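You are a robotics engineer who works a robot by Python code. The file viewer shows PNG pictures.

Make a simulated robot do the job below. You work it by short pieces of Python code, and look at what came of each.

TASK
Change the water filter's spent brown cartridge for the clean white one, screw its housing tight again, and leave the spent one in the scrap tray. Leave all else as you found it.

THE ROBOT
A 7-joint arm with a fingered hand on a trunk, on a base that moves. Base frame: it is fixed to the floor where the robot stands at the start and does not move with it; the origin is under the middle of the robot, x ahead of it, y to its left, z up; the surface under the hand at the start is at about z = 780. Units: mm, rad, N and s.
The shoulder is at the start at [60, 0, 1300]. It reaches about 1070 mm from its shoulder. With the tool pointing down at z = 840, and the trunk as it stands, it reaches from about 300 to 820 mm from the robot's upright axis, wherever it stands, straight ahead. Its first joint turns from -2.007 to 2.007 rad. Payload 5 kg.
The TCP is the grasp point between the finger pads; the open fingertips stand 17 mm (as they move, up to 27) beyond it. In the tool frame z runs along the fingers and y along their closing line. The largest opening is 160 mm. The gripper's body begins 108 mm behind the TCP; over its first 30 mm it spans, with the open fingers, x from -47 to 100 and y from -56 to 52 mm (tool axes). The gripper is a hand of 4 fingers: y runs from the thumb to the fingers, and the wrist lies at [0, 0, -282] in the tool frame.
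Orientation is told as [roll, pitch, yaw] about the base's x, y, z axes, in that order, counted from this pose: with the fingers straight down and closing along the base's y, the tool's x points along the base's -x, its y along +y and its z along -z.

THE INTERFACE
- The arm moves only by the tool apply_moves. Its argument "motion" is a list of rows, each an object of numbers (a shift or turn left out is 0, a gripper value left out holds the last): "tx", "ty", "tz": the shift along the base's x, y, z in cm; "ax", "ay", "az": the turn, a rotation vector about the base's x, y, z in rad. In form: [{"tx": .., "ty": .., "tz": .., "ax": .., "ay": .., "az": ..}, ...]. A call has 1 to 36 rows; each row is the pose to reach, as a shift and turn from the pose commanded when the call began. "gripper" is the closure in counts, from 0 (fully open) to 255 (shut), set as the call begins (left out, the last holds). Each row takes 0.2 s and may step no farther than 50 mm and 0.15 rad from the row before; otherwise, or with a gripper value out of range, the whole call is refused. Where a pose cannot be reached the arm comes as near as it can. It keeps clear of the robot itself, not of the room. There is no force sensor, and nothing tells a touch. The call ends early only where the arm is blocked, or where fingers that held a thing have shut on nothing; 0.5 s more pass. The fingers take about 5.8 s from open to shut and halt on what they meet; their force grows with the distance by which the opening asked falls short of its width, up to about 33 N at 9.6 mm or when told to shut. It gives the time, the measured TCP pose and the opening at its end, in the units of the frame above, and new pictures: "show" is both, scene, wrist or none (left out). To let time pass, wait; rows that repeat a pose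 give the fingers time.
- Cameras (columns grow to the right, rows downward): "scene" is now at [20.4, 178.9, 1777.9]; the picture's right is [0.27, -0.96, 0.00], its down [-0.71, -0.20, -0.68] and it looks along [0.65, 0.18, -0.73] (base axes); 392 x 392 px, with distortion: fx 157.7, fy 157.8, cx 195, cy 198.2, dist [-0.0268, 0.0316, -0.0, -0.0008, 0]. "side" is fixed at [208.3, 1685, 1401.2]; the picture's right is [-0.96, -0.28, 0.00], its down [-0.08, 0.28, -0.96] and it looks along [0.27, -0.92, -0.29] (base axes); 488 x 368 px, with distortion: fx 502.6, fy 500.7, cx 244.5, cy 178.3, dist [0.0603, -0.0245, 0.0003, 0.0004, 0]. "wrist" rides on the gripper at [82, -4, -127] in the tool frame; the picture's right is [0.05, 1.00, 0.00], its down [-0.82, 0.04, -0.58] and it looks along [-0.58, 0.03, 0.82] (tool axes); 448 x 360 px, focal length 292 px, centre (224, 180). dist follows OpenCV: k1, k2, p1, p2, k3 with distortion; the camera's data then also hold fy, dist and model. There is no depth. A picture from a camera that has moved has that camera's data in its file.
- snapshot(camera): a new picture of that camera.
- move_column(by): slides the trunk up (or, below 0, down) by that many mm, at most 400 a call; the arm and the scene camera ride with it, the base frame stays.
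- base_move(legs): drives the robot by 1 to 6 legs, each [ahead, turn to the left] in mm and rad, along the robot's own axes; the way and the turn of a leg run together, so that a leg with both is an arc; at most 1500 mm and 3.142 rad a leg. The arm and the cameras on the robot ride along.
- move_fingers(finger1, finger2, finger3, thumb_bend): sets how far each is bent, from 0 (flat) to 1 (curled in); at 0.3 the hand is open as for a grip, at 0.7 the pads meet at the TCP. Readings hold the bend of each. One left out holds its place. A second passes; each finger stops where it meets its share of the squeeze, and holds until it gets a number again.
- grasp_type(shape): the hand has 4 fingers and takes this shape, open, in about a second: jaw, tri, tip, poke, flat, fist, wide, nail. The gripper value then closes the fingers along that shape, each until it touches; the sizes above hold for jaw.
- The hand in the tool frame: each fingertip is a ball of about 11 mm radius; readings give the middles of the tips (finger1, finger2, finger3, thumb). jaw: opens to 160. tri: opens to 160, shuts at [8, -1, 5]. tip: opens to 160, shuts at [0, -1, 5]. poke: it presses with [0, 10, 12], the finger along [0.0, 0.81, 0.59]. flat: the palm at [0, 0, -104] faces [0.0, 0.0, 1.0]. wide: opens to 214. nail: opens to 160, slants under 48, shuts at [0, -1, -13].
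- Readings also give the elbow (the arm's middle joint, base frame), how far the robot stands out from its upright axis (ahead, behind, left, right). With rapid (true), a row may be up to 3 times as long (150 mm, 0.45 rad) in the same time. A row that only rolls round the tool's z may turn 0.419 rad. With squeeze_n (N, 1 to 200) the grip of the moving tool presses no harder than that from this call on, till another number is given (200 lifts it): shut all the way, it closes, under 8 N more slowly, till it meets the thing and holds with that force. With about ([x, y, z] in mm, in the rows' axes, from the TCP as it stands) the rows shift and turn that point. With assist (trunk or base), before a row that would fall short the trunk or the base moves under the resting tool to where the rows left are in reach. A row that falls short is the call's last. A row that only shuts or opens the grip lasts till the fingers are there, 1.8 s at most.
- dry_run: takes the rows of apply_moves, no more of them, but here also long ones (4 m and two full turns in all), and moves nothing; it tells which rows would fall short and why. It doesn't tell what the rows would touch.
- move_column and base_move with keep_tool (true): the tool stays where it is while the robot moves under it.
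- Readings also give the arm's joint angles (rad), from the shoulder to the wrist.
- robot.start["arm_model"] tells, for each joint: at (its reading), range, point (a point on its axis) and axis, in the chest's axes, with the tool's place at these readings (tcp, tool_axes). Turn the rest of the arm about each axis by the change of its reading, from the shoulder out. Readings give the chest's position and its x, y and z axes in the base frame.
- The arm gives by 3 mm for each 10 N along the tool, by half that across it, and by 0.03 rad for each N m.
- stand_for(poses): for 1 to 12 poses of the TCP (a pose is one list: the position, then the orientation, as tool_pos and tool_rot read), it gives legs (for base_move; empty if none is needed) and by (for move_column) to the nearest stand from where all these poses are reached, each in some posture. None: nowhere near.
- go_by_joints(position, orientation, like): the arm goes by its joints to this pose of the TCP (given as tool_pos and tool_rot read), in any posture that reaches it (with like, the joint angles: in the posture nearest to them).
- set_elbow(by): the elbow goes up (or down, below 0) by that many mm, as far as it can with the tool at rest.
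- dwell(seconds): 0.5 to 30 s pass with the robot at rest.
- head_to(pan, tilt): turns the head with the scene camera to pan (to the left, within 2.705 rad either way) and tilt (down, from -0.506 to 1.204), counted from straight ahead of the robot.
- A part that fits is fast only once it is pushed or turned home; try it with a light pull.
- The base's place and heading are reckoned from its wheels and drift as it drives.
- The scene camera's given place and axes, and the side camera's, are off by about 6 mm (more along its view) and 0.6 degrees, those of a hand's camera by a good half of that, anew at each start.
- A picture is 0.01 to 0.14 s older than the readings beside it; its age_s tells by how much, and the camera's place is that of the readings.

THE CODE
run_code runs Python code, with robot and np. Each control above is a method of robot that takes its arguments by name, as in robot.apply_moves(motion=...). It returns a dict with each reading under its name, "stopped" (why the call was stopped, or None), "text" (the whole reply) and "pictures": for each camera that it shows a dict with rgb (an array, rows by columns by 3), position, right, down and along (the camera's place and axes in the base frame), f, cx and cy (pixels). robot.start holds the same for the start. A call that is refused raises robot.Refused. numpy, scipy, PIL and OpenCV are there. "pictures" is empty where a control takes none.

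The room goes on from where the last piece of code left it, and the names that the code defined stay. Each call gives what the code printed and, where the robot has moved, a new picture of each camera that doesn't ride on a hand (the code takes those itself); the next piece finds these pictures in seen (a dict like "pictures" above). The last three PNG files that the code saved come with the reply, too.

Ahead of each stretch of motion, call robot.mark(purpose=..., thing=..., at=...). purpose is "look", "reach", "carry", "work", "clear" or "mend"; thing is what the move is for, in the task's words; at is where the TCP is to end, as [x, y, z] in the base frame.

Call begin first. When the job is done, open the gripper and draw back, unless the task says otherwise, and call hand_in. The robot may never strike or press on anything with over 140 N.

Request:
begin()

```text
The code runs in /workdir/runs/start0.
time: 0.0
tool_pos: [528.4, -59.2, 1056.7]
tool_rot: [0.001, 0.0, -0.001]
finger_gap: 159.9
shape: jaw
bend: [0.3, 0.3, 0.3, 0.3]
fingertips: [[30.1, 89.4, 6.8], [-0.2, 90.4, 7.0], [-30.1, 89.9, 7.0], [1.0, -92.2, 3.7]]
joint angles: [0.794, 0.599, 0.801, 2.047, -0.862, 0.881, -1.401]
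elbow: [251.1, -150.2, 1603.4]
trunk travel left (down, up): [-909.0, 81.0]
robot x, y, heading: [-3.6, 1.8, -0.004]
stands out: [590.0, 302.0, 345.0, 345.0]
chest position: [1.5, 1.1, 1299.5]
chest axes: [[1.0, 0.0, 0.0], [0.0, 1.0, 0.0], [0.0, 0.0, 1.0]]
head pan, tilt: [0.272, 0.826]
at 0 s; pictures: scene, side
```

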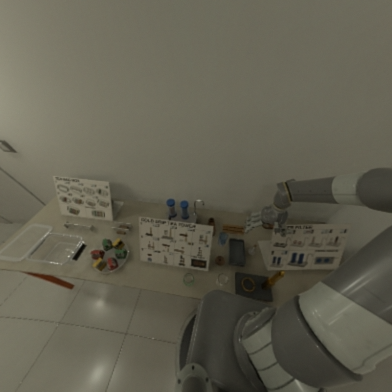

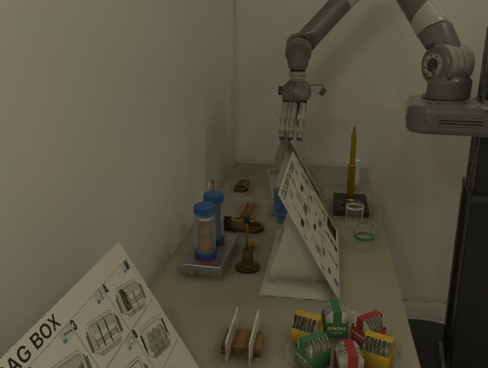

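```python
from PIL import Image
import cv2
print(robot.start.keys())
print(robot.start['arm_model'])
def save(p,name,scale=3,crop=None,gain=1.0):
    a=p['rgb'] if isinstance(p,dict) else p
    a=np.array(a)
    if crop: a=a[crop[1]:crop[3],crop[0]:crop[2]]
    a=np.clip(a.astype(float)*gain,0,255).astype(np.uint8)
    a=cv2.resize(a,None,fx=scale,fy=scale,interpolation=cv2.INTER_CUBIC)
    Image.fromarray(a).save(name)
P=robot.start['pictures']
print({k:{kk:vv for kk,vv in v.items() if kk!='rgb'} for k,v in P.items()})
save(P['scene'],'a.png',5,(110,150,360,330),1.5)
save(P['side'],'b.png',4,(160,100,420,368),1.5)
w=robot.snapshot(camera='wrist')
print(w['text'])
save(w['pictures']['wrist'],'c.png',2.5,None,1.3)
```

```text
dict_keys(['stopped', 'text', 'time', 'tool_pos', 'tool_rot', 'finger_gap', 'shape', 'bend', 'fingertips', 'joint angles', 'elbow', 'trunk travel left (down, up)', 'robot x, y, heading', 'stands out', 'chest position', 'chest axes', 'head pan, tilt', 'pictures', 'arm_model'])
{'at': [0.79395, 0.59847, 0.80076, 2.04745, -0.86202, 0.88052, -1.4022], 'range': [[-1.95477, 1.95477], [-0.31416, 2.70526], [-2.56563, 2.56563], [0.03491, 2.56563], [-2.86234, 2.86234], [-2.86234, 2.86234], [-3.00197, 3.00197]], 'point': [[59.9, 0.0, -99.9], [59.9, 0.0, 0.1], [105.8, -46.7, 96.0], [248.9, -151.8, 304.2], [358.9, -130.6, 234.6], [527.8, -59.2, 40.1], [527.8, -59.2, -29.9]], 'axis': [[0.0, 0.0, -1.0], [0.7131, 0.701, 0.0], [0.395, -0.4018, 0.8262], [0.0806, 0.911, 0.4045], [0.6319, 0.2672, -0.7275], [-0.1452, 0.8537, -0.5001], [0.0001, 0.0001, -1.0]], 'slides': [False, False, False, False, False, False, False], 'tcp': [527.8, -59.2, -241.6], 'tool_axes': [[-1.0, 0.0001, -0.0001], [0.0001, 1.0, 0.0001], [0.0001, 0.0001, -1.0]]}
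{'scene': {'position': array([  20.4,  178.9, 1777.9]), 'right': array([ 0.2686, -0.9633,  0.    ]), 'down': array([-0.7078, -0.1974, -0.6782]), 'along': array([ 0.6533,  0.1822, -0.7348]), 'f': 157.7, 'cx': 195.0, 'cy': 198.2, 'fy': 157.8, 'dist': array([-0.0268,  0.0316, -0.    , -0.0008,  0.    ]), 'model': 'radial', 'age_s': 0.016}, 'wrist': {'position': array([ 444.7,  -63.9, 1185.7]), 'right': array([-5.010e-02,  9.988e-01,  2.000e-04]), 'down': array([0.8153, 0.0408, 0.5776]), 'along': array([ 0.5769,  0.0291, -0.8163]), 'f': 292.5, 'cx': 224.0, 'cy': 180.0, 'age_s': 0.021}, 'side': {'position': array([ 208.3, 1685. , 1401.2]), 'right': array([-0.9605, -0.2782,  0.    ]), 'down': array([-0.0798,  0.2755, -0.958 ]), 'along': array([ 0.2665, -0.9202, -0.2868]), 'f': 502.6, 'cx': 244.5, 'cy': 178.3, 'fy': 500.7, 'dist': array([ 0.0603, -0.0245,  0.0003,  0.0004,  0.    ]), 'model': 'radial', 'age_s': 0.016}}
taken
at 0 s; pictures: a.png, b.png, c.png
```

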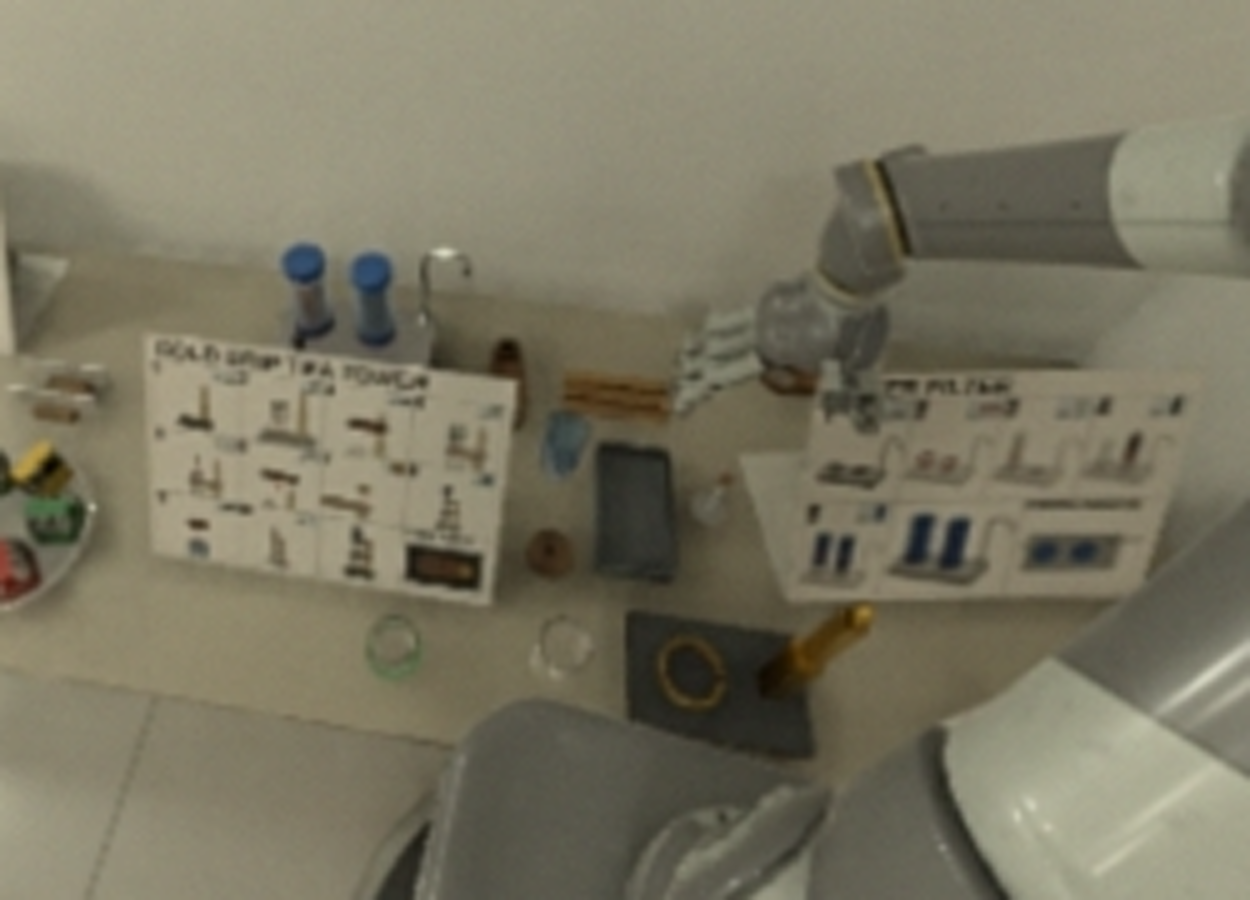

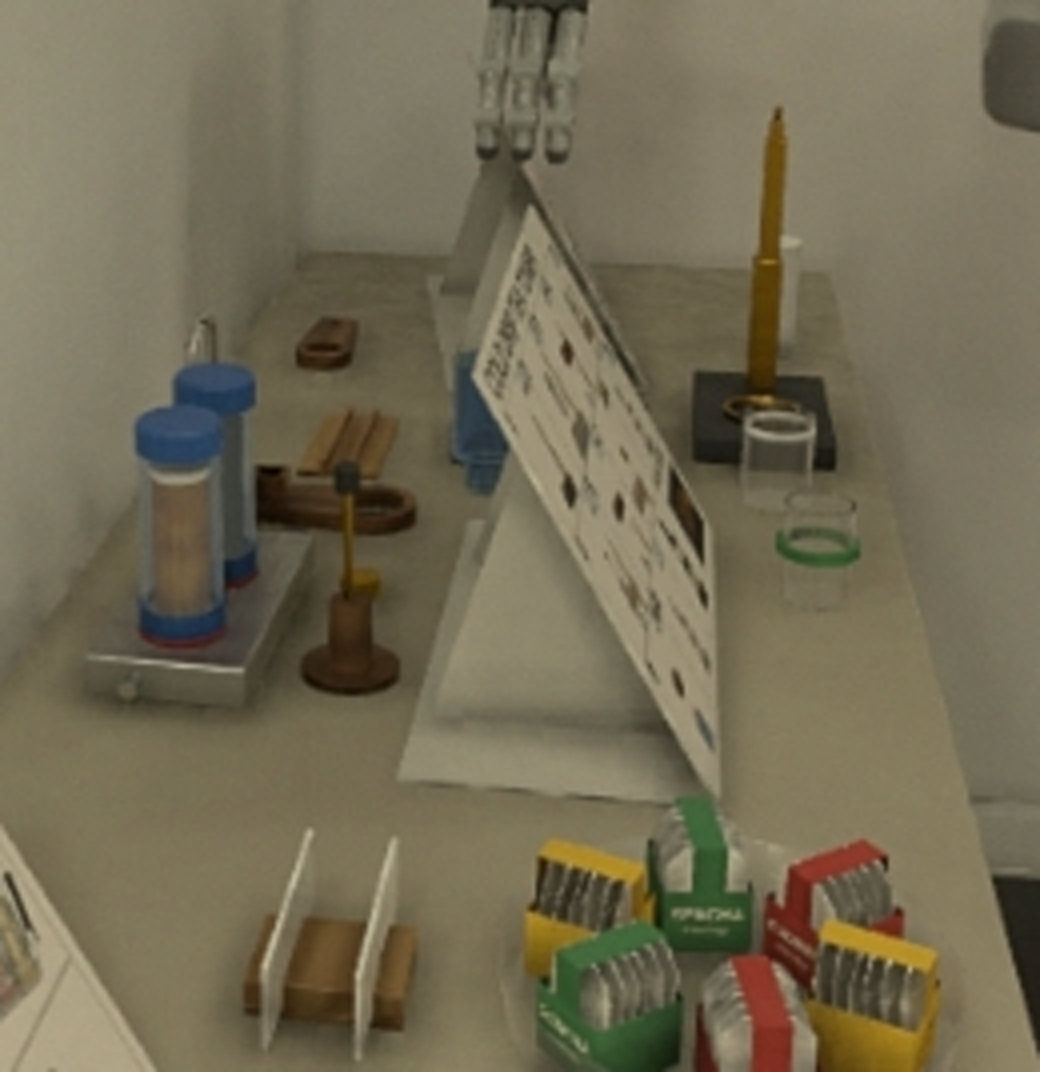

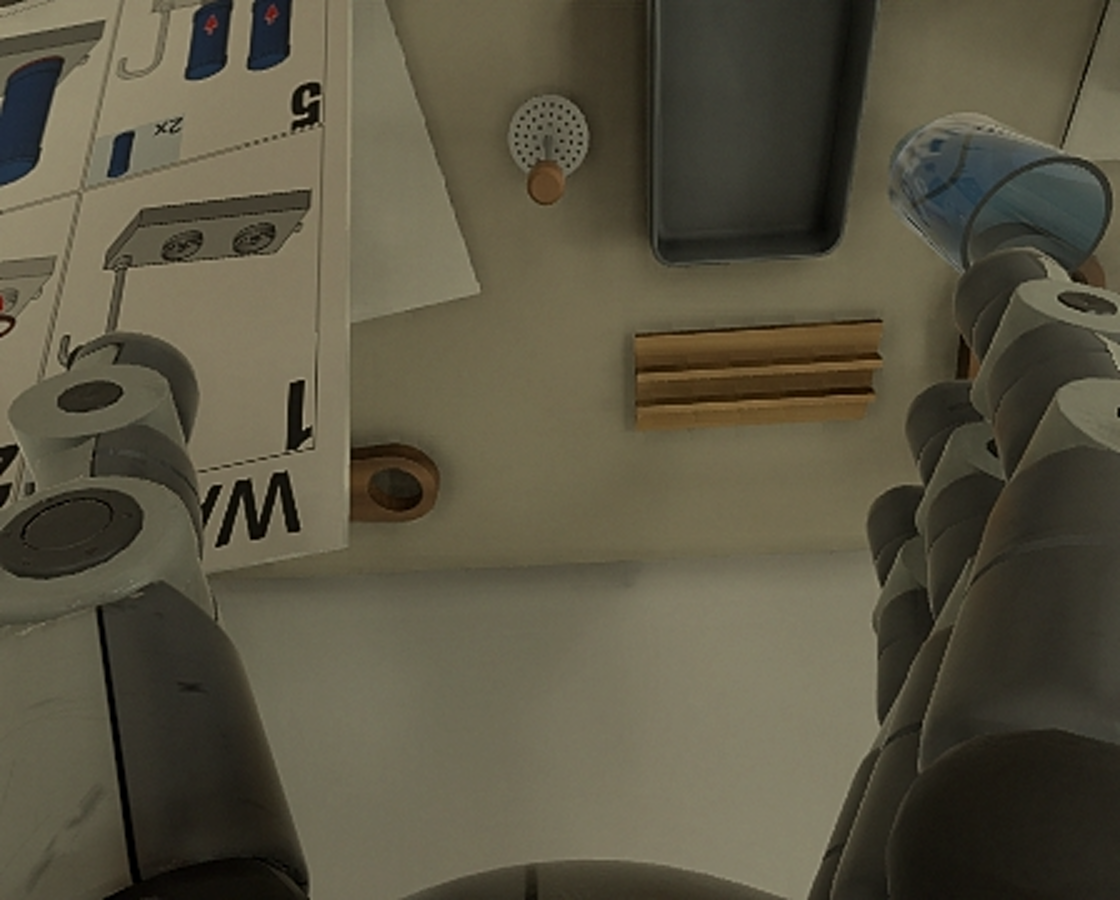

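```python
def K(c): return np.array([[c['f'],0,c['cx']],[0,c.get('fy',c['f']),c['cy']],[0,0,1.]])
def D(c): return np.array(c.get('dist',np.zeros(5)),float)
def Rc(c): return np.array([c['right'],c['down'],c['along']],float)
def ray(c,u,v):
    p=cv2.undistortPoints(np.array([[[u,v]]],float),K(c),D(c))[0,0]
    d=Rc(c).T@np.array([p[0],p[1],1.]); return np.array(c['position'],float),d/np.linalg.norm(d)
def onz(c,u,v,z):
    o,d=ray(c,u,v); return o+d*(z-o[2])/d[2]
def proj(c,X):
    X=np.atleast_2d(np.array(X,float)); Y=(X-np.array(c['position']))@Rc(c).T
    return cv2.projectPoints(Y,np.zeros(3),np.zeros(3),K(c),D(c))[0][:,0]
def tri(*obs):
    A=np.zeros((3,3));b=np.zeros(3);rs=[]
    for c,u,v in obs:
        o,d=ray(c,u,v);M=np.eye(3)-np.outer(d,d);A+=M;b+=M@o;rs.append((o,M))
    X=np.linalg.solve(A,b);return X,[round(float(np.linalg.norm(M@(X-o))),1) for o,M in rs]
np.set_printoptions(precision=3,suppress=True)
def avg(cam,n=8):
    ps=[robot.snapshot(camera=cam)['pictures'][cam] for i in range(n)]
    p=dict(ps[0]);p['rgb']=np.mean([q['rgb'].astype(float) for q in ps],0);return p
S=avg('scene');E=avg('side')
print(np.abs(S['rgb']-P['scene']['rgb']).mean())
save(S,'a.png',12,(150,185,250,265),1.6)
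save(E,'b.png',9,(170,170,280,290),1.6)
save(E,'c.png',9,(300,110,400,260),1.6)
print(robot.snapshot(camera='side')['text'])
```

```text
0.6536103121095377
taken
at 0 s; pictures: a.png, b.png, c.png
```

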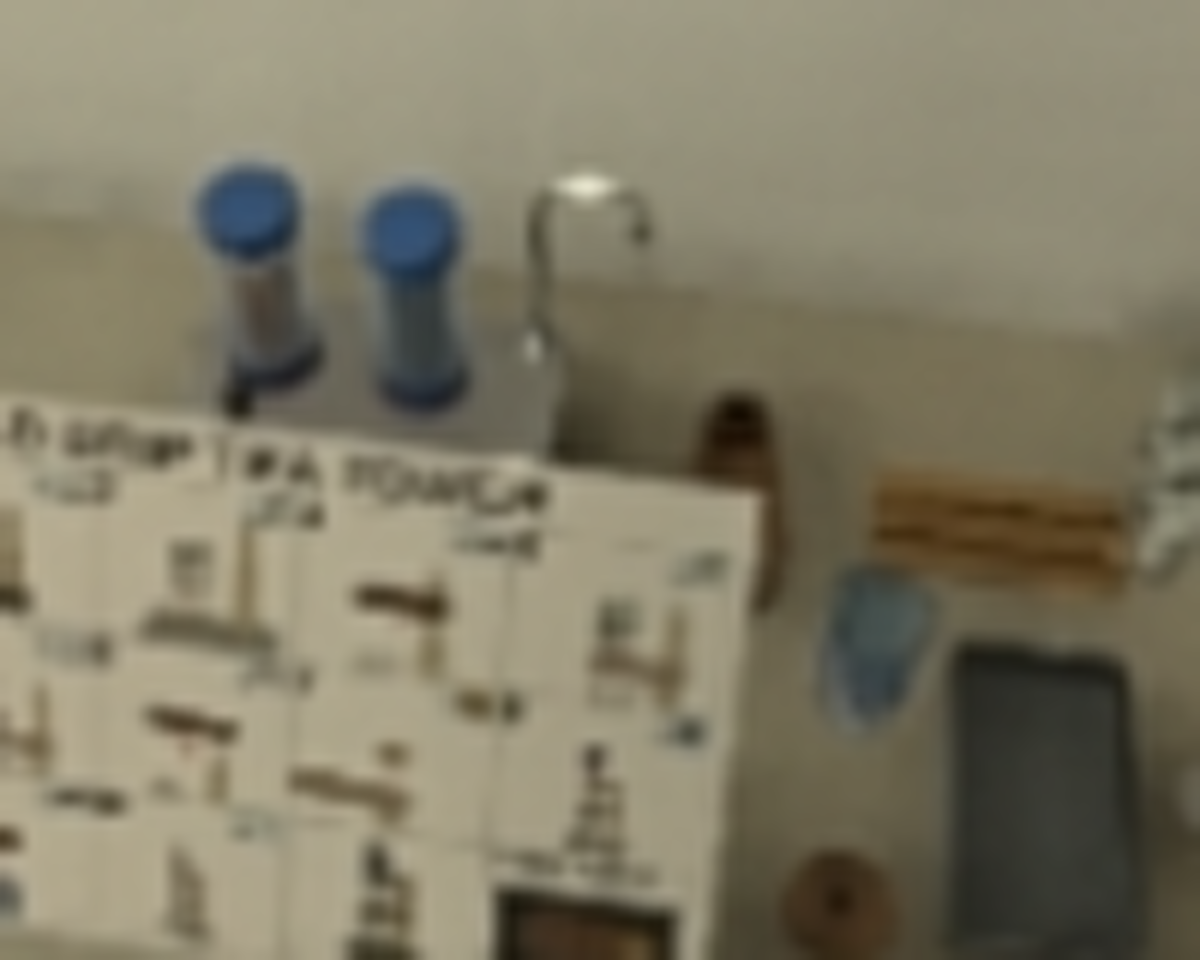

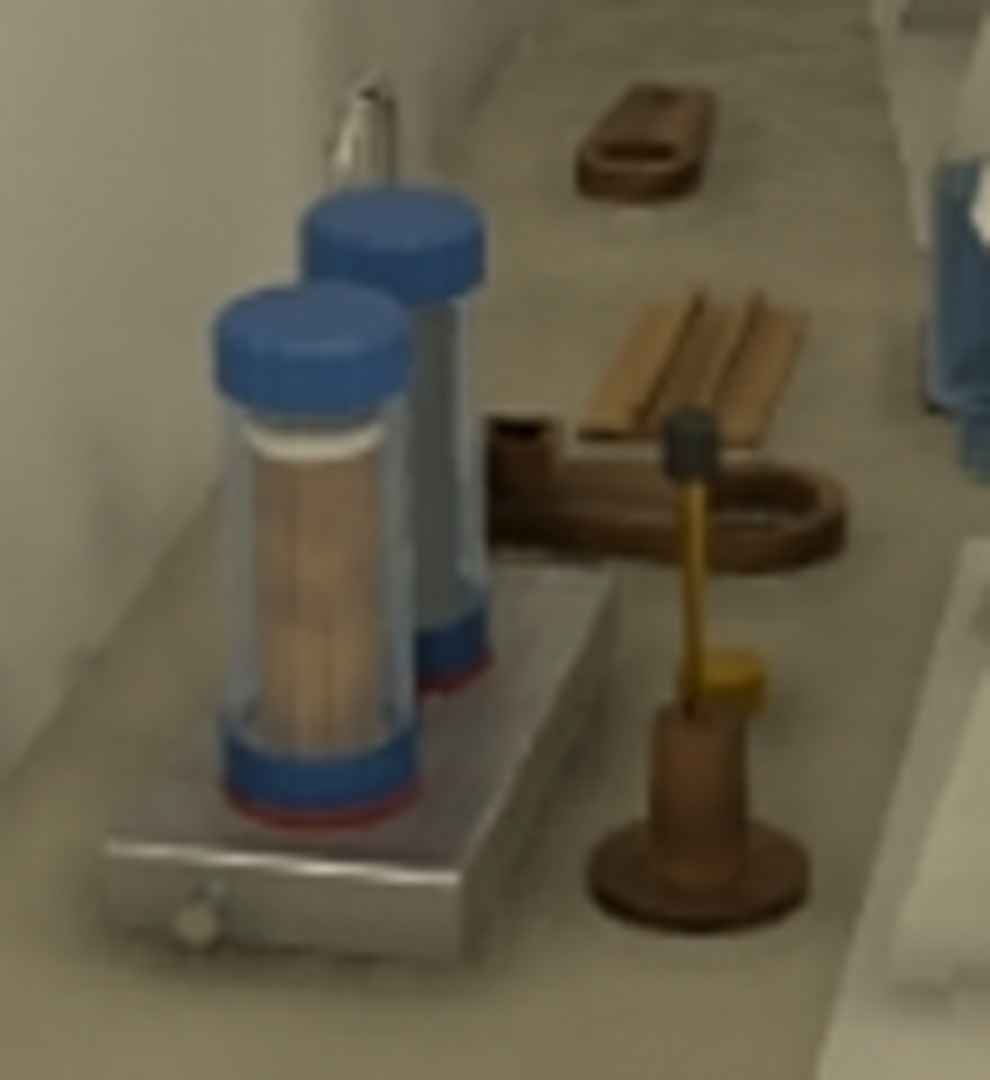

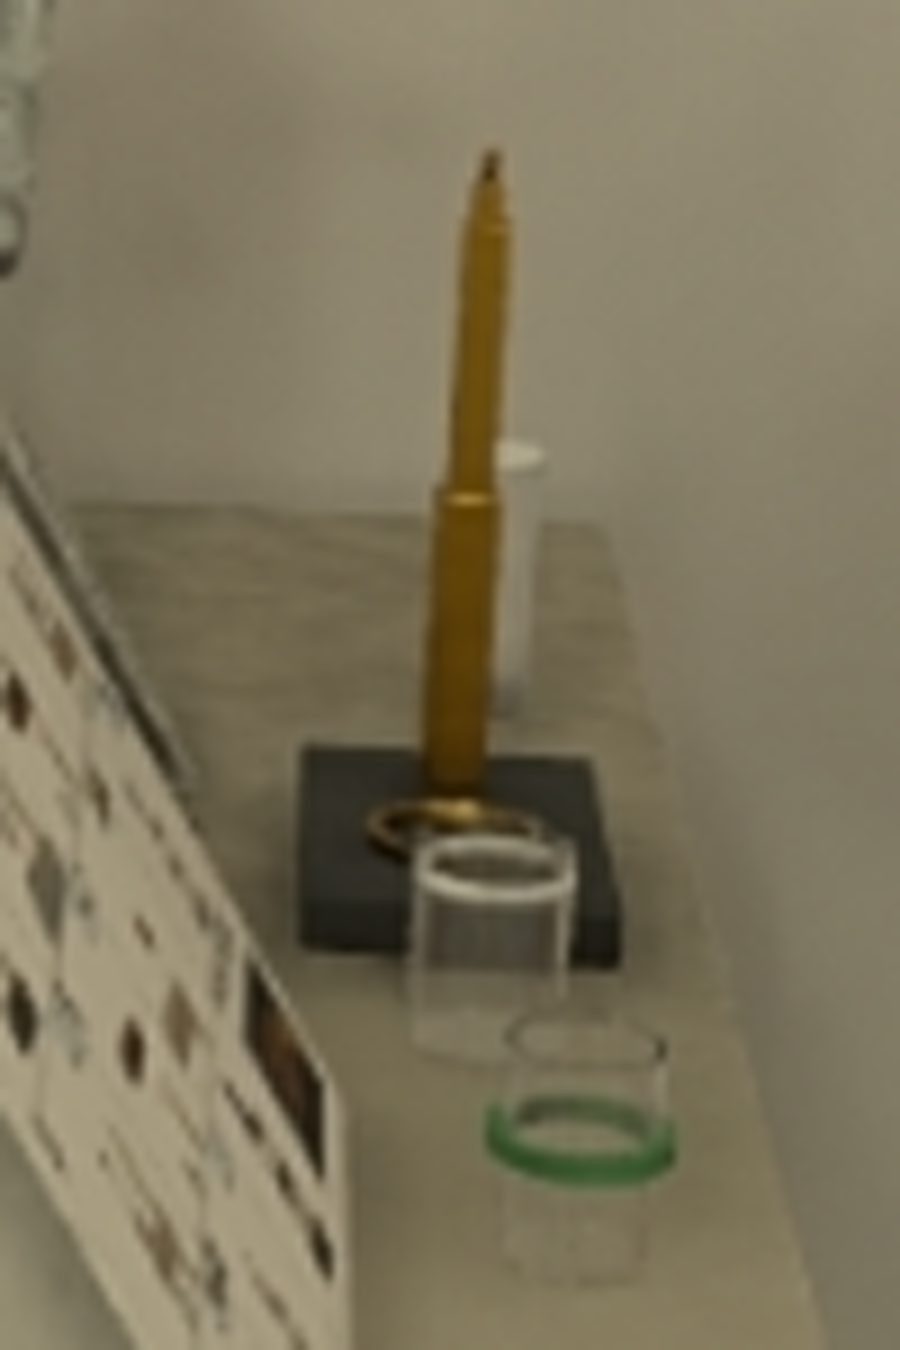

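```python
def Z(c,x0,y0,s): return lambda X,Y:(c,x0+(X+.5)/s-.5,y0+(Y+.5)/s-.5)
s1=Z(S,150,185,12); e1=Z(E,170,170,9); e2=Z(E,300,110,9); s0=Z(S,110,150,5); e0=Z(E,160,100,4)
W0=w['pictures']['wrist']; w0=Z(W0,0,0,2.5)
print('H1 top',tri(s1(248,202),e1(314,320)))
print('H2 top',tri(s1(411,226),e1(395,220)))
print('faucet top',tri(s1(587,184),e1(365,88)))
print('valve top',tri(s1(236,395),e1(692,425)))
print('sign top L',tri(s0(143,336),e0(476,375)))
print('sign top R',tri(s0(517,380),e0(531,205)))
print('sign bot L',tri(s0(155,553),e0(719,797)))
print('sign bot R',tri(s0(492,604),e0(708,520)))
print('rod top',tri(s0(864,610),e2(490,150)))
print('white base',onz(*e2(505,705),780))
o,d=ray(*e2(516,455)); b=onz(*e2(505,705),780); print('white top',o+d*(b[1]-o[1])/d[1])
print('white in scene',proj(S,b))
for n,p in dict(a=(598,443),b=(670,447),c=(678,578),d=(595,574)).items(): print('tray',onz(*s0(*p),805))
print('tray w',onz(*w0(655,262),805),onz(*w0(840,257),805))
print('tray tri',tri(w0(655,262),s0(670,447)),tri(w0(840,257),s0(598,443)))
print('sign2 top L',tri(w0(348,548),e0(520,165)))
print('sign2',onz(*s0(790,600),780),onz(*s0(1205,368),1000))
print('wall',onz(*w0(600,562),780),onz(*s0(600,305),780),onz(*s0(150,258),780))
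print('front edge',onz(*s0(0,672),780),onz(*s0(440,742),780),onz(*e0(835,275),780),onz(*e0(1000,880),780))
print('base corners',onz(*e1(460,960),780),onz(*e1(105,930),780))
print('glass',tri(s0(566,432),w0(1040,225)))
print('strainer',tri(s0(727,480),w0(545,183)))
print('wood',tri(s0(566,372),w0(868,418)))
```

```text
H1 top (array([656.715, 533.689, 965.934]), [8.7, 8.7])
H2 top (array([665.504, 438.895, 965.047]), [8.5, 8.5])
faucet top (array([708.851, 348.053, 978.956]), [10.0, 10.0])
valve top (array([551.802, 503.578, 932.388]), [7.9, 7.9])
sign top L (array([ 438.14 ,  631.636, 1046.761]), [5.5, 5.5])
sign top R (array([ 490.77 ,  210.862, 1046.795]), [8.8, 8.8])
sign bot L (array([292.377, 610.057, 790.375]), [4.6, 4.6])
sign bot R (array([344.539, 189.984, 792.972]), [5.3, 5.3])
rod top (array([ 332.337, -122.109, 1067.93 ]), [5.9, 5.9])
white base [ 316.632 -302.919  780.   ]
white top [ 319.11  -302.919  896.112]
white in scene [[297.039 303.893]]
tray [590.698  95.682 805.   ]
tray [610.746   0.267 805.   ]
tray [435.568 -21.184 805.   ]
tray [413.588  76.522 805.   ]
tray w [586.668  -5.81  805.   ] [578.929  93.096 805.   ]
tray tri (array([590.534,  -1.862, 820.741]), [10.8, 10.8]) (array([582.478,  94.252, 809.394]), [5.3, 5.3])
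sign2 top L (array([ 572.874, -116.704, 1015.964]), [23.6, 23.6])
sign2 [ 455.947 -159.928  780.   ] [ 765.054 -557.824 1000.   ]
wall [833.598 -14.376 780.   ] [851.742 121.805 780.   ] [748.103 869.578 780.   ]
front edge [129.708 718.665 780.   ] [198.069 213.43  780.   ] [ 283.097 -620.058  780.   ] [132.155 638.607 780.   ]
base corners [596.984 565.973 780.   ] [702.973 576.943 780.   ]
glass (array([538.855, 141.467, 888.195]), [7.0, 7.0])
strainer (array([531.971, -60.639, 882.605]), [7.2, 7.2])
wood (array([702.775, 154.33 , 779.547]), [6.5, 6.5])
at 0 s; pictures: none, as the robot has not moved
```

```python
from scipy.spatial.transform import Rotation as Rot
R0=np.diag([-1.,1,-1])
def Rtool(rot): return Rot.from_euler('xyz',rot).as_matrix()@R0
def tips(r): return np.array(r['tool_pos'])+np.array(r['fingertips'])@Rtool(r['tool_rot']).T
def overlay(c,name,crop,s,pts=(),gain=1.5,lines=(),rad=None):
    a=np.array(c['rgb'],float)[crop[1]:crop[3],crop[0]:crop[2]]
    a=np.clip(cv2.resize(a,None,fx=s,fy=s,interpolation=cv2.INTER_CUBIC)*gain,0,255).astype(np.uint8).copy()
    f=lambda q:((q-np.array(crop[:2])+.5)*s-.5)
    for X in pts:
        q=f(proj(c,X)[0]); cv2.circle(a,tuple(int(round(x)) for x in q),2,(255,0,0),-1)
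        if rad:
            dd=(np.array(X)-c['position'])@c['along']; cv2.circle(a,tuple(int(round(x)) for x in q),int(rad*c['f']/dd*s),(255,0,0),1)
    for L in lines:
        q=f(proj(c,L)); cv2.polylines(a,[np.round(q).astype(np.int32)],False,(0,255,0),1,cv2.LINE_AA)
    if name: Image.fromarray(a).save(name)
    return a
T=tips(robot.start);print(T)
overlay(E,'a.png',(260,60,340,150),11,T,rad=11)
overlay(S,'b.png',(230,175,310,245),13,T,rad=11)
overlay(E,'c.png',(0,0,488,368),2.6,[],gain=2.5,lines=[[[0,0,300],[0,0,1400]],[[60,0,1200],[60,0,1300]]])
print(robot.stand_for(poses=[[657,534,945,0,0,0],[657,534,1150,0,0,0],[317,-303,880,0,0,0],[510,40,850,0,0,0]]))
```

```text
[[ 498.389   30.237 1049.989]
 [ 528.69    31.207 1049.79 ]
 [ 558.59    30.677 1049.79 ]
 [ 527.308 -151.395 1052.908]]
{'stopped': None, 'text': 'legs: [[0.0, 0.785], [212.1, 0.0], [0.0, -0.785]]\nby: 0.0', 'legs': [[0.0, 0.785], [212.1, 0.0], [0.0, -0.785]], 'by': 0.0, 'pictures': {}}
at 0 s; pictures: scene, side, a.png, b.png, c.png
```

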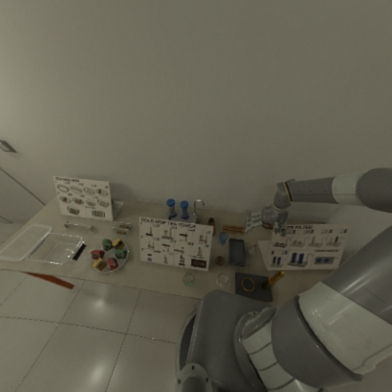

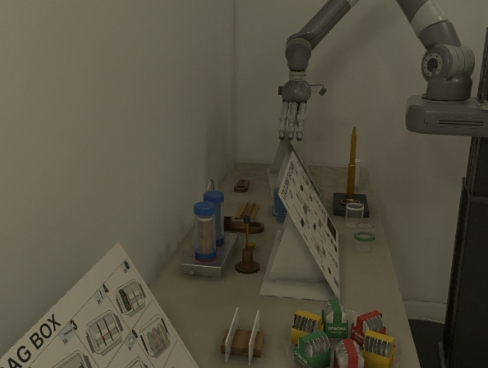

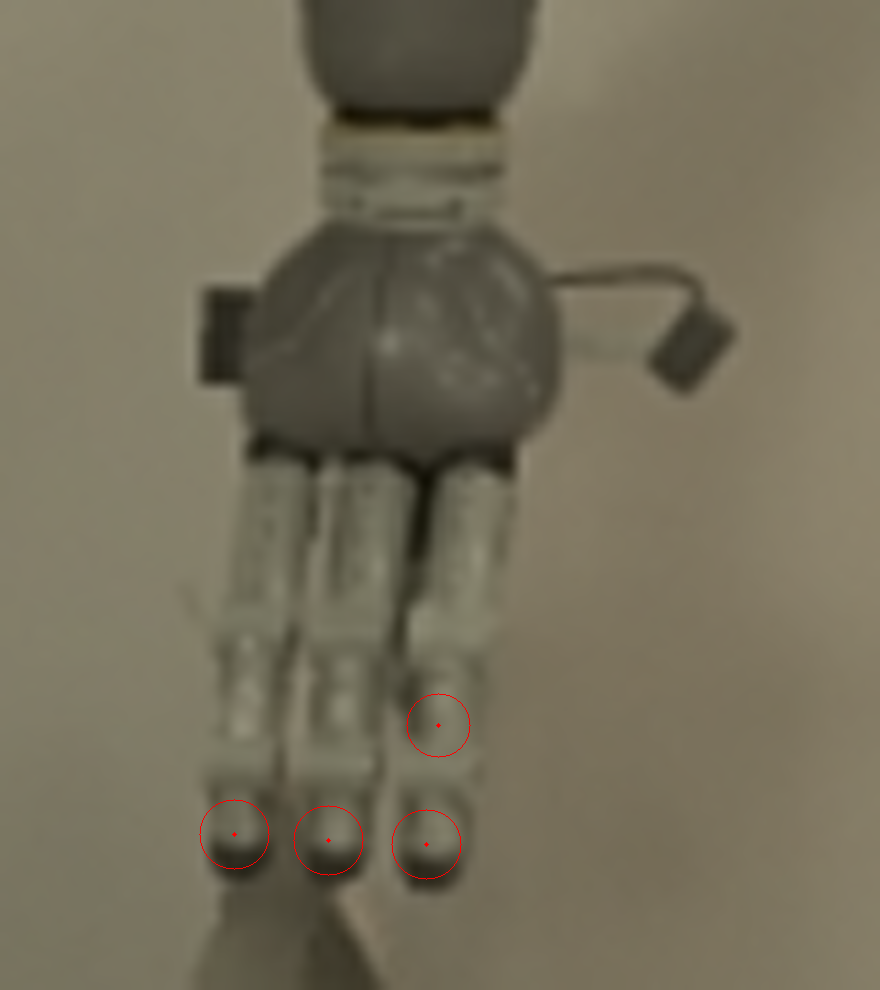

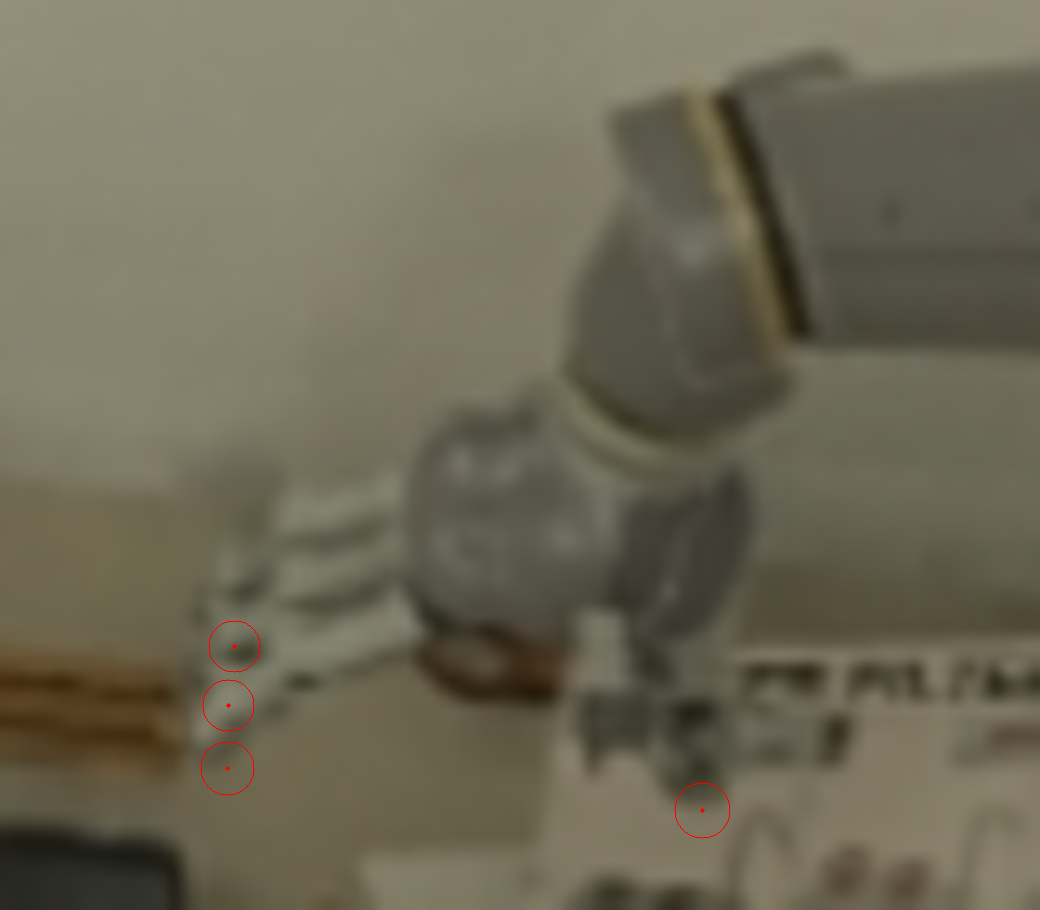

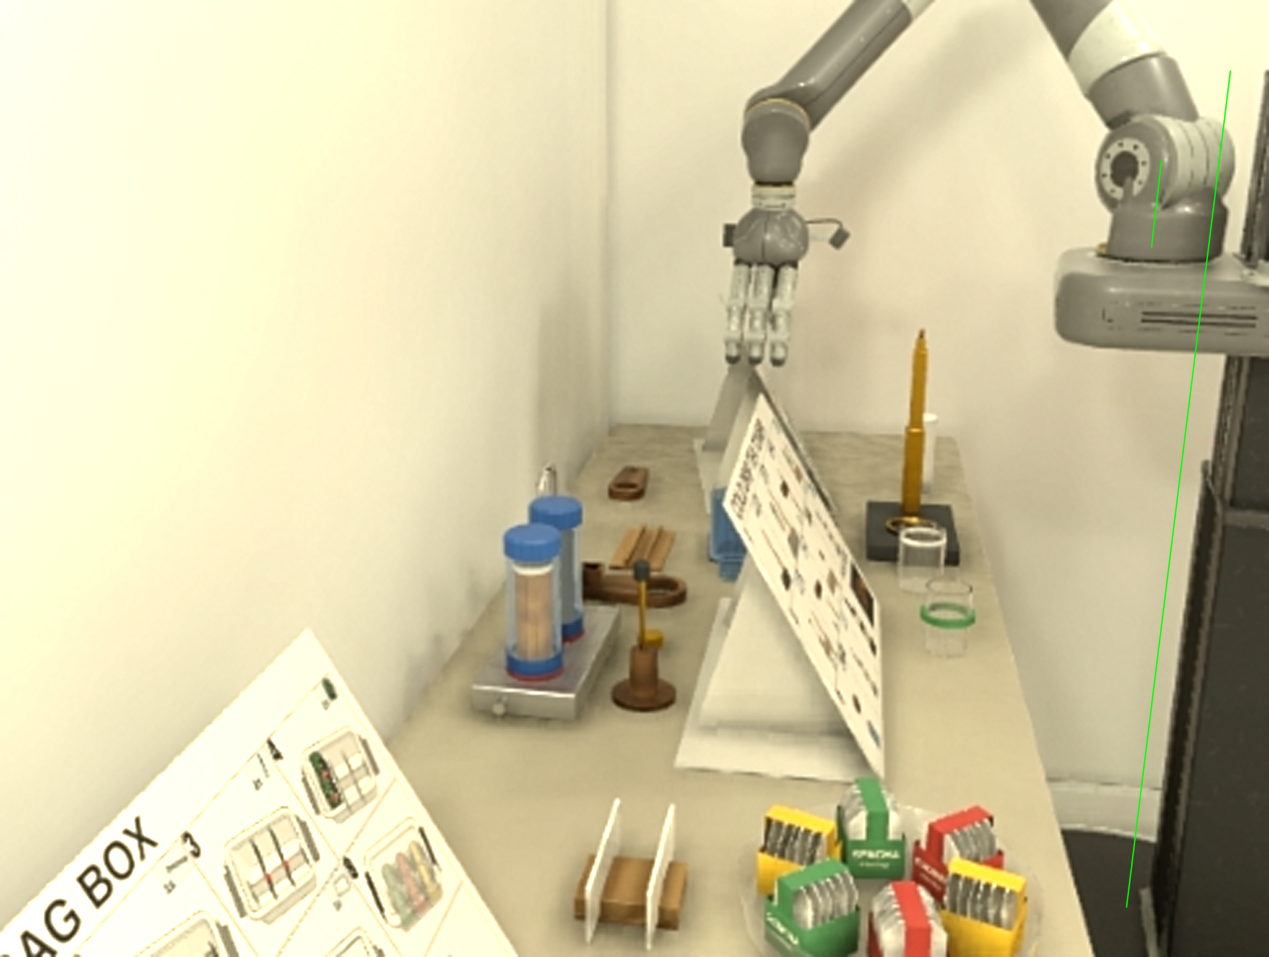

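```python
LOG=[dict(r=robot.start,wrist=W0,scene=S,side=E)]
def rd(r):
    print({k:r.get(k) for k in ['stopped','time','tool_pos','tool_rot','finger_gap','bend','fingertips','joint angles','elbow','robot x, y, heading','chest position']})
def rec(r,n=4):
    d=dict(r=r,wrist=avg('wrist',n),scene=avg('scene',n),side=avg('side',n));LOG.append(d);print('LOG',len(LOG)-1);return d
robot.mark(purpose='reach',thing="water filter's housing",at=[657,534,950])
r=robot.apply_moves(motion=[dict(tz=z) for z in (2,5,8,10)],gripper=105)
rd(r);d=rec(r)
save(d['wrist']['rgb'][::-1,::-1],'a.png',2.5,None,1.4)
if r['stopped'] is None and r['tool_pos'][2]>1140:
    r=robot.base_move(legs=[[0,1.25],[195,0],[0,-0.97]])
    print(r['text']);d=rec(r)
    save(d['wrist']['rgb'][::-1,::-1],'b.png',2.5,None,1.4)
    save(d['scene'],'c.png',4,(90,140,392,392),1.5)
```

```text
{'stopped': None, 'time': 1.3, 'tool_pos': [526.8, -60.6, 1158.3], 'tool_rot': [0.001, -0.002, -0.001], 'finger_gap': 101.3, 'bend': [0.46, 0.46, 0.46, 0.43], 'fingertips': [[30.2, 58.8, 6.0], [-0.1, 58.7, 6.5], [-29.6, 58.7, 5.7], [-0.2, -64.9, 4.0]], 'joint angles': [0.915, 0.421, 0.935, 1.988, -0.717, 1.096, -1.63], 'elbow': [196.1, -123.7, 1644.3], 'robot x, y, heading': [-3.6, 1.8, -0.004], 'chest position': [1.4, 1.0, 1299.4]}
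LOG 1
time: 8.6
tool_pos: [586.3, 262.6, 1158.0]
tool_rot: [0.002, -0.001, 0.263]
finger_gap: 93.3
shape: jaw
bend: [0.47, 0.47, 0.47, 0.47]
fingertips: [[29.9, 57.2, 5.8], [0.3, 57.4, 5.8], [-29.9, 57.3, 6.0], [0.4, -59.3, 4.9]]
joint angles: [0.909, 0.424, 0.934, 1.986, -0.717, 1.098, -1.628]
elbow: [287.8, 112.9, 1643.1]
trunk travel left (down, up): [-909.0, 81.0]
robot x, y, heading: [63.4, 180.0, 0.263]
stands out: [586.0, 302.0, 345.0, 345.0]
chest position: [62.0, 181.5, 1299.5]
chest axes: [[0.9653, 0.2612, -0.0001], [-0.2612, 0.9653, -0.0002], [0.0001, 0.0002, 1.0]]
head pan, tilt: [0.272, 0.826]
LOG 2
at 9 s; pictures: scene, side, a.png, b.png, c.png
```

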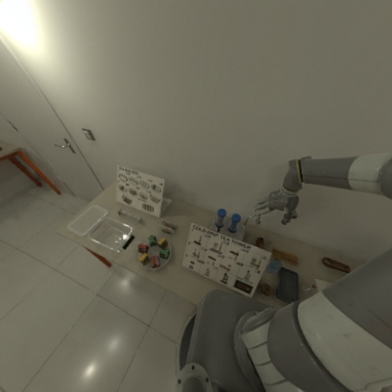

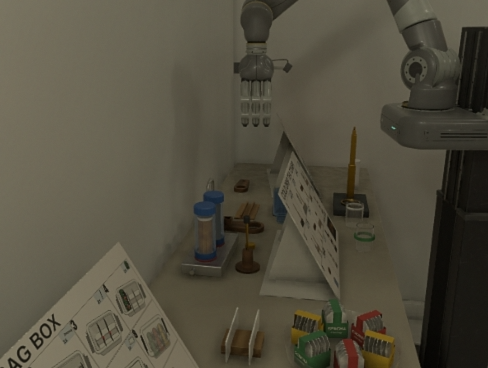

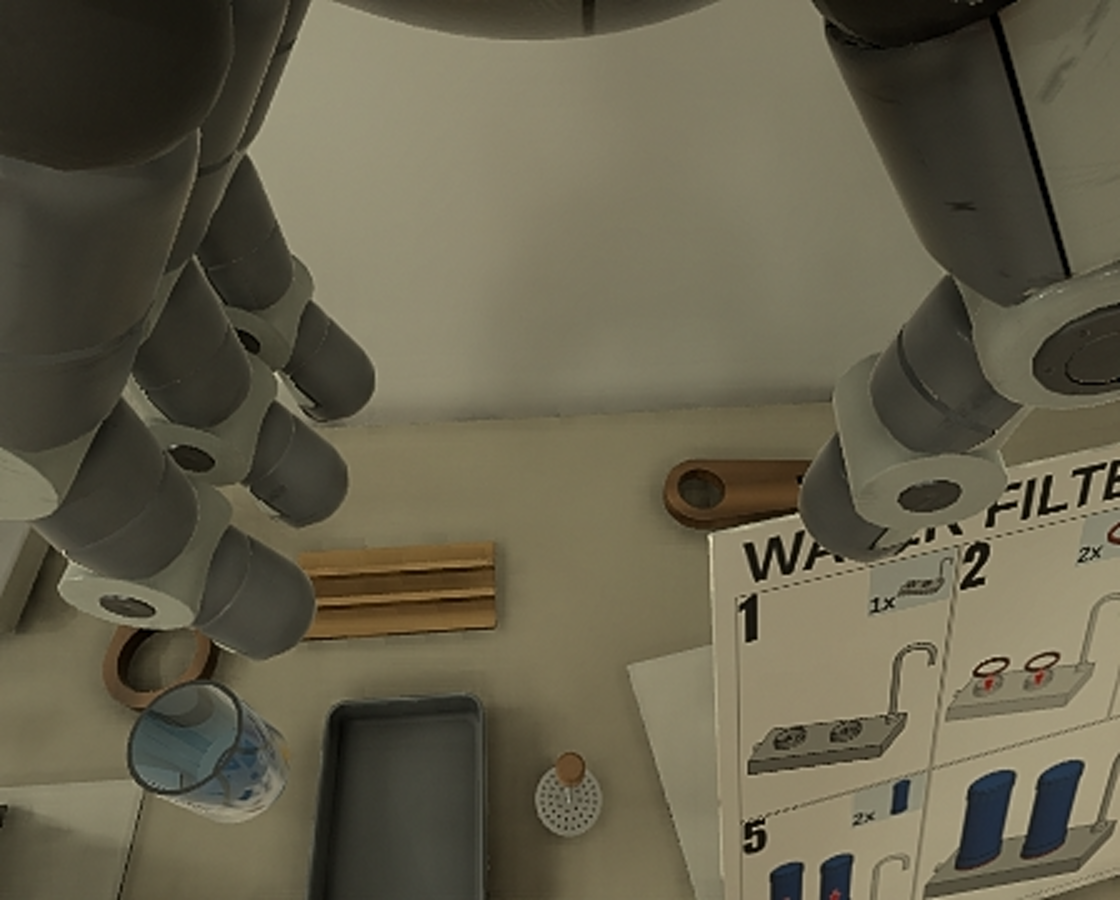

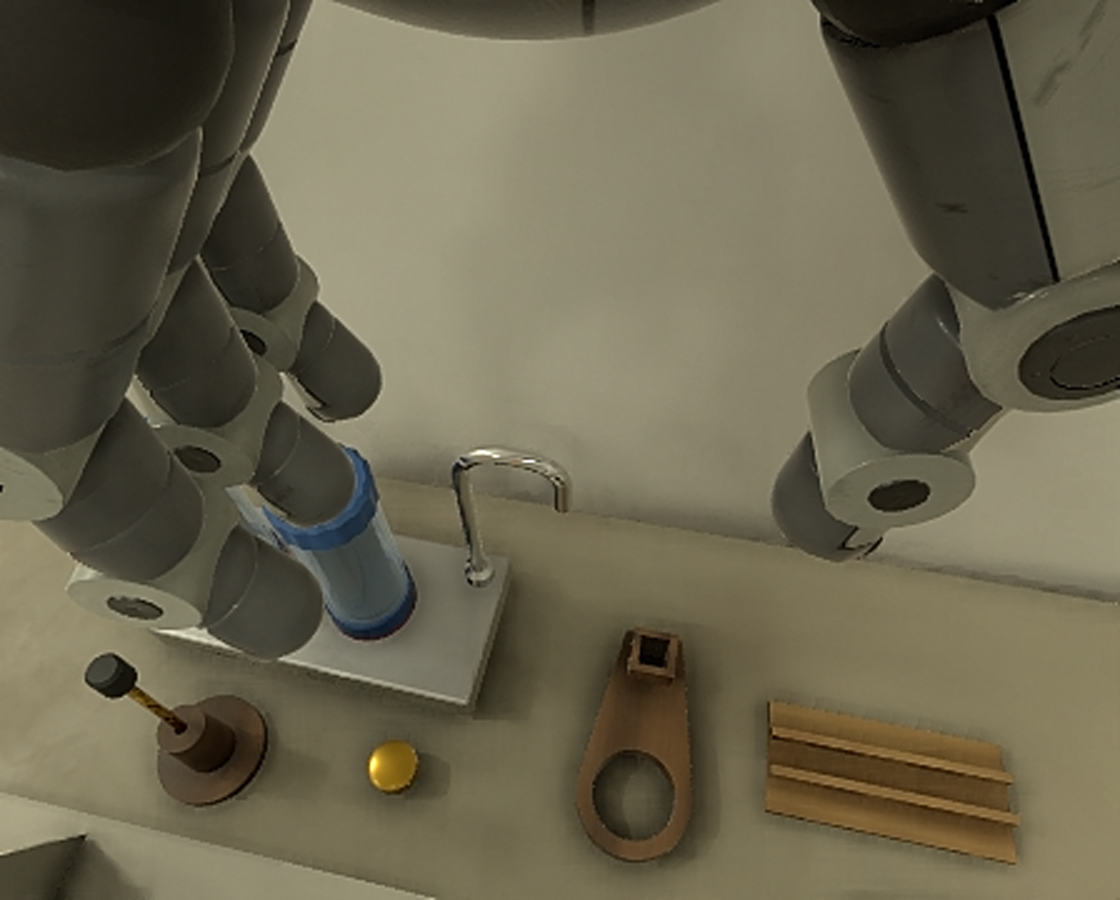

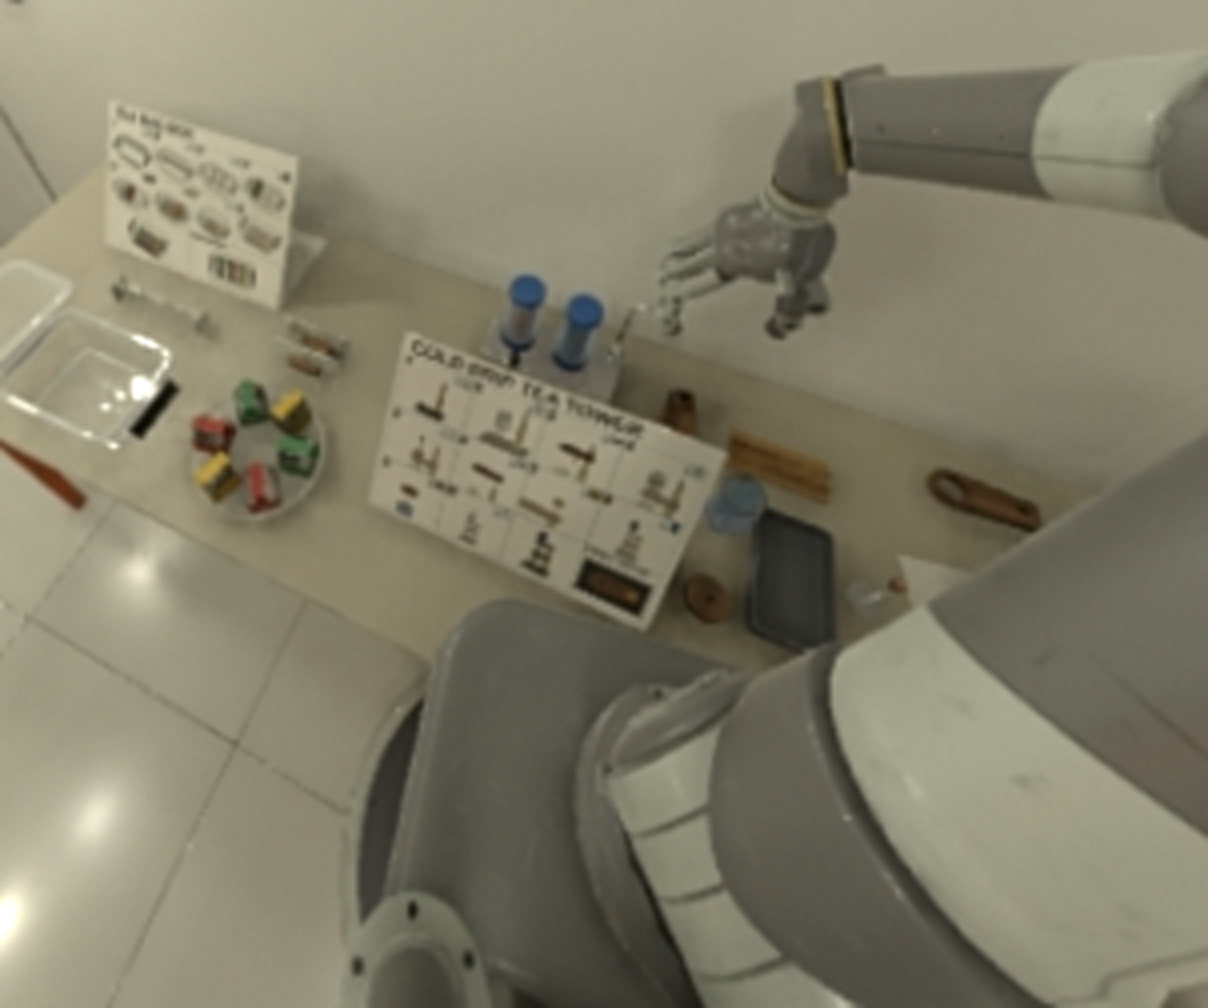

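```python
CMD=dict(p=np.array(r['tool_pos'],float),R=Rot.from_euler('xyz',[0,0,0.263]),yaw=0.263)
def Ryaw(y,tilt=(0,0)): return Rot.from_rotvec([tilt[0],tilt[1],0])*Rot.from_rotvec([0,0,y])
def rows_of(poses):
    out=[]
    for p,R in poses:
        t=(np.array(p)-CMD['p'])/10; a=(R*CMD['R'].inv()).as_rotvec()
        out.append(dict(tx=float(t[0]),ty=float(t[1]),tz=float(t[2]),ax=float(a[0]),ay=float(a[1]),az=float(a[2])))
    return out
def plan(wps,v=35,w=0.13,rnd=True):
    # wps: [x,y,z,yaw]; eased path through the waypoints
    Q=np.array([list(CMD['p'])+[CMD['yaw']]]+[list(q) for q in wps],float)
    seg=np.array([max(np.linalg.norm(d[:3])/v,abs(d[3])/w,1e-6) for d in np.diff(Q,axis=0)])
    s=np.r_[0,np.cumsum(seg)];L=s[-1]
    n=1
    while True:
        sp=np.minimum(1,np.minimum(np.arange(1,n+1),np.arange(n,0,-1))/2.5)
        if sp.sum()>=L:break
        n+=1
    u=np.cumsum(sp)/sp.sum()*L
    X=np.array([np.interp(u,s,Q[:,i]) for i in range(4)]).T
    if rnd and len(wps)>1 and n>3:
        Y=np.vstack([Q[0],X]);X[:-1]=(Y[:-2]+2*Y[1:-1]+Y[2:])/4
    return X
def run(X,dry=False,**kw):
    poses=[(x[:3],Ryaw(x[3])) for x in X]
    rows=rows_of(poses)
    if dry: return robot.dry_run(motion=rows)
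    r=robot.apply_moves(motion=rows,**kw)
    CMD.update(p=np.array(X[-1][:3],float),R=poses[-1][1],yaw=X[-1][3])
    r['cmd']=np.array(X[-1])
    print(len(rows),'rows; cmd',np.array(X[-1]),'err',np.array(r['tool_pos'])-CMD['p'],(Rot.from_euler('xyz',r['tool_rot'])*CMD['R'].inv()).as_rotvec());rd(r)
    if r['stopped']: print('!!!',r['text'])
    return r
def go(wps,v=35,w=0.13,**kw): return run(plan(wps,v,w),**kw)
def showw(d,name='a.png',s=2.5,gain=1.4): save(d['wrist']['rgb'][::-1,::-1],name,s,None,gain)
def wf(i,s=2.5):
    c=LOG[i]['wrist']; return lambda X,Y:(c,447-((X+.5)/s-.5),359-((Y+.5)/s-.5))
w2=wf(2)
print('wall',onz(*w2(600,518),780),onz(*w2(1100,598),780),onz(*w2(400,482),780))
print('wall1',onz(*wf(1)(350,427),780),onz(*wf(1)(820,402),780))
print('valve',tri(w2(108,670),e1(692,425)),'faucet',tri(w2(505,453),e1(365,88)))
print('wood',onz(*w2(1014,862),782),onz(*wf(1)(496,628),782),onz(*w0(636,335),782))
robot.mark(purpose='reach',thing="water filter's housing",at=[652,530,950])
r=go([[615,520,1095,-0.15]])
d=rec(r);showw(d)
overlay(d['side'],'b.png',(160,10,320,290),4.5,tips(r),rad=11)
```

```text
wall [795.359 294.793 780.   ] [844.792 -76.232 780.   ] [777.069 460.313 780.   ]
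wall1 [815.38  135.708 780.   ] [ 864.057 -274.491  780.   ]
valve (array([551.935, 487.767, 922.234]), [2.2, 2.2]) faucet (array([708.923, 331.447, 968.139]), [1.8, 1.8])
wood [642.762  -9.019 782.   ] [640.367  -8.782 782.   ] [641.585  -8.118 782.   ]
10 rows; cmd [ 615.    520.   1095.     -0.15] err [ 1.4  2.  -1.2] [-0.003 -0.001 -0.   ]
{'stopped': None, 'time': 11.0, 'tool_pos': [616.4, 522.0, 1093.8], 'tool_rot': [-0.003, -0.001, -0.15], 'finger_gap': 93.3, 'bend': [0.47, 0.47, 0.47, 0.47], 'fingertips': [[29.9, 57.2, 5.8], [0.3, 57.4, 5.8], [-29.9, 57.3, 6.0], [0.4, -59.3, 4.9]], 'joint angles': [0.182, 0.75, 0.707, 1.607, -0.88, 1.169, -0.77], 'elbow': [400.8, 245.1, 1560.2], 'robot x, y, heading': [63.4, 180.0, 0.265], 'chest position': [61.9, 181.4, 1299.0]}
LOG 3
at 11 s; pictures: scene, side, a.png, b.png
```

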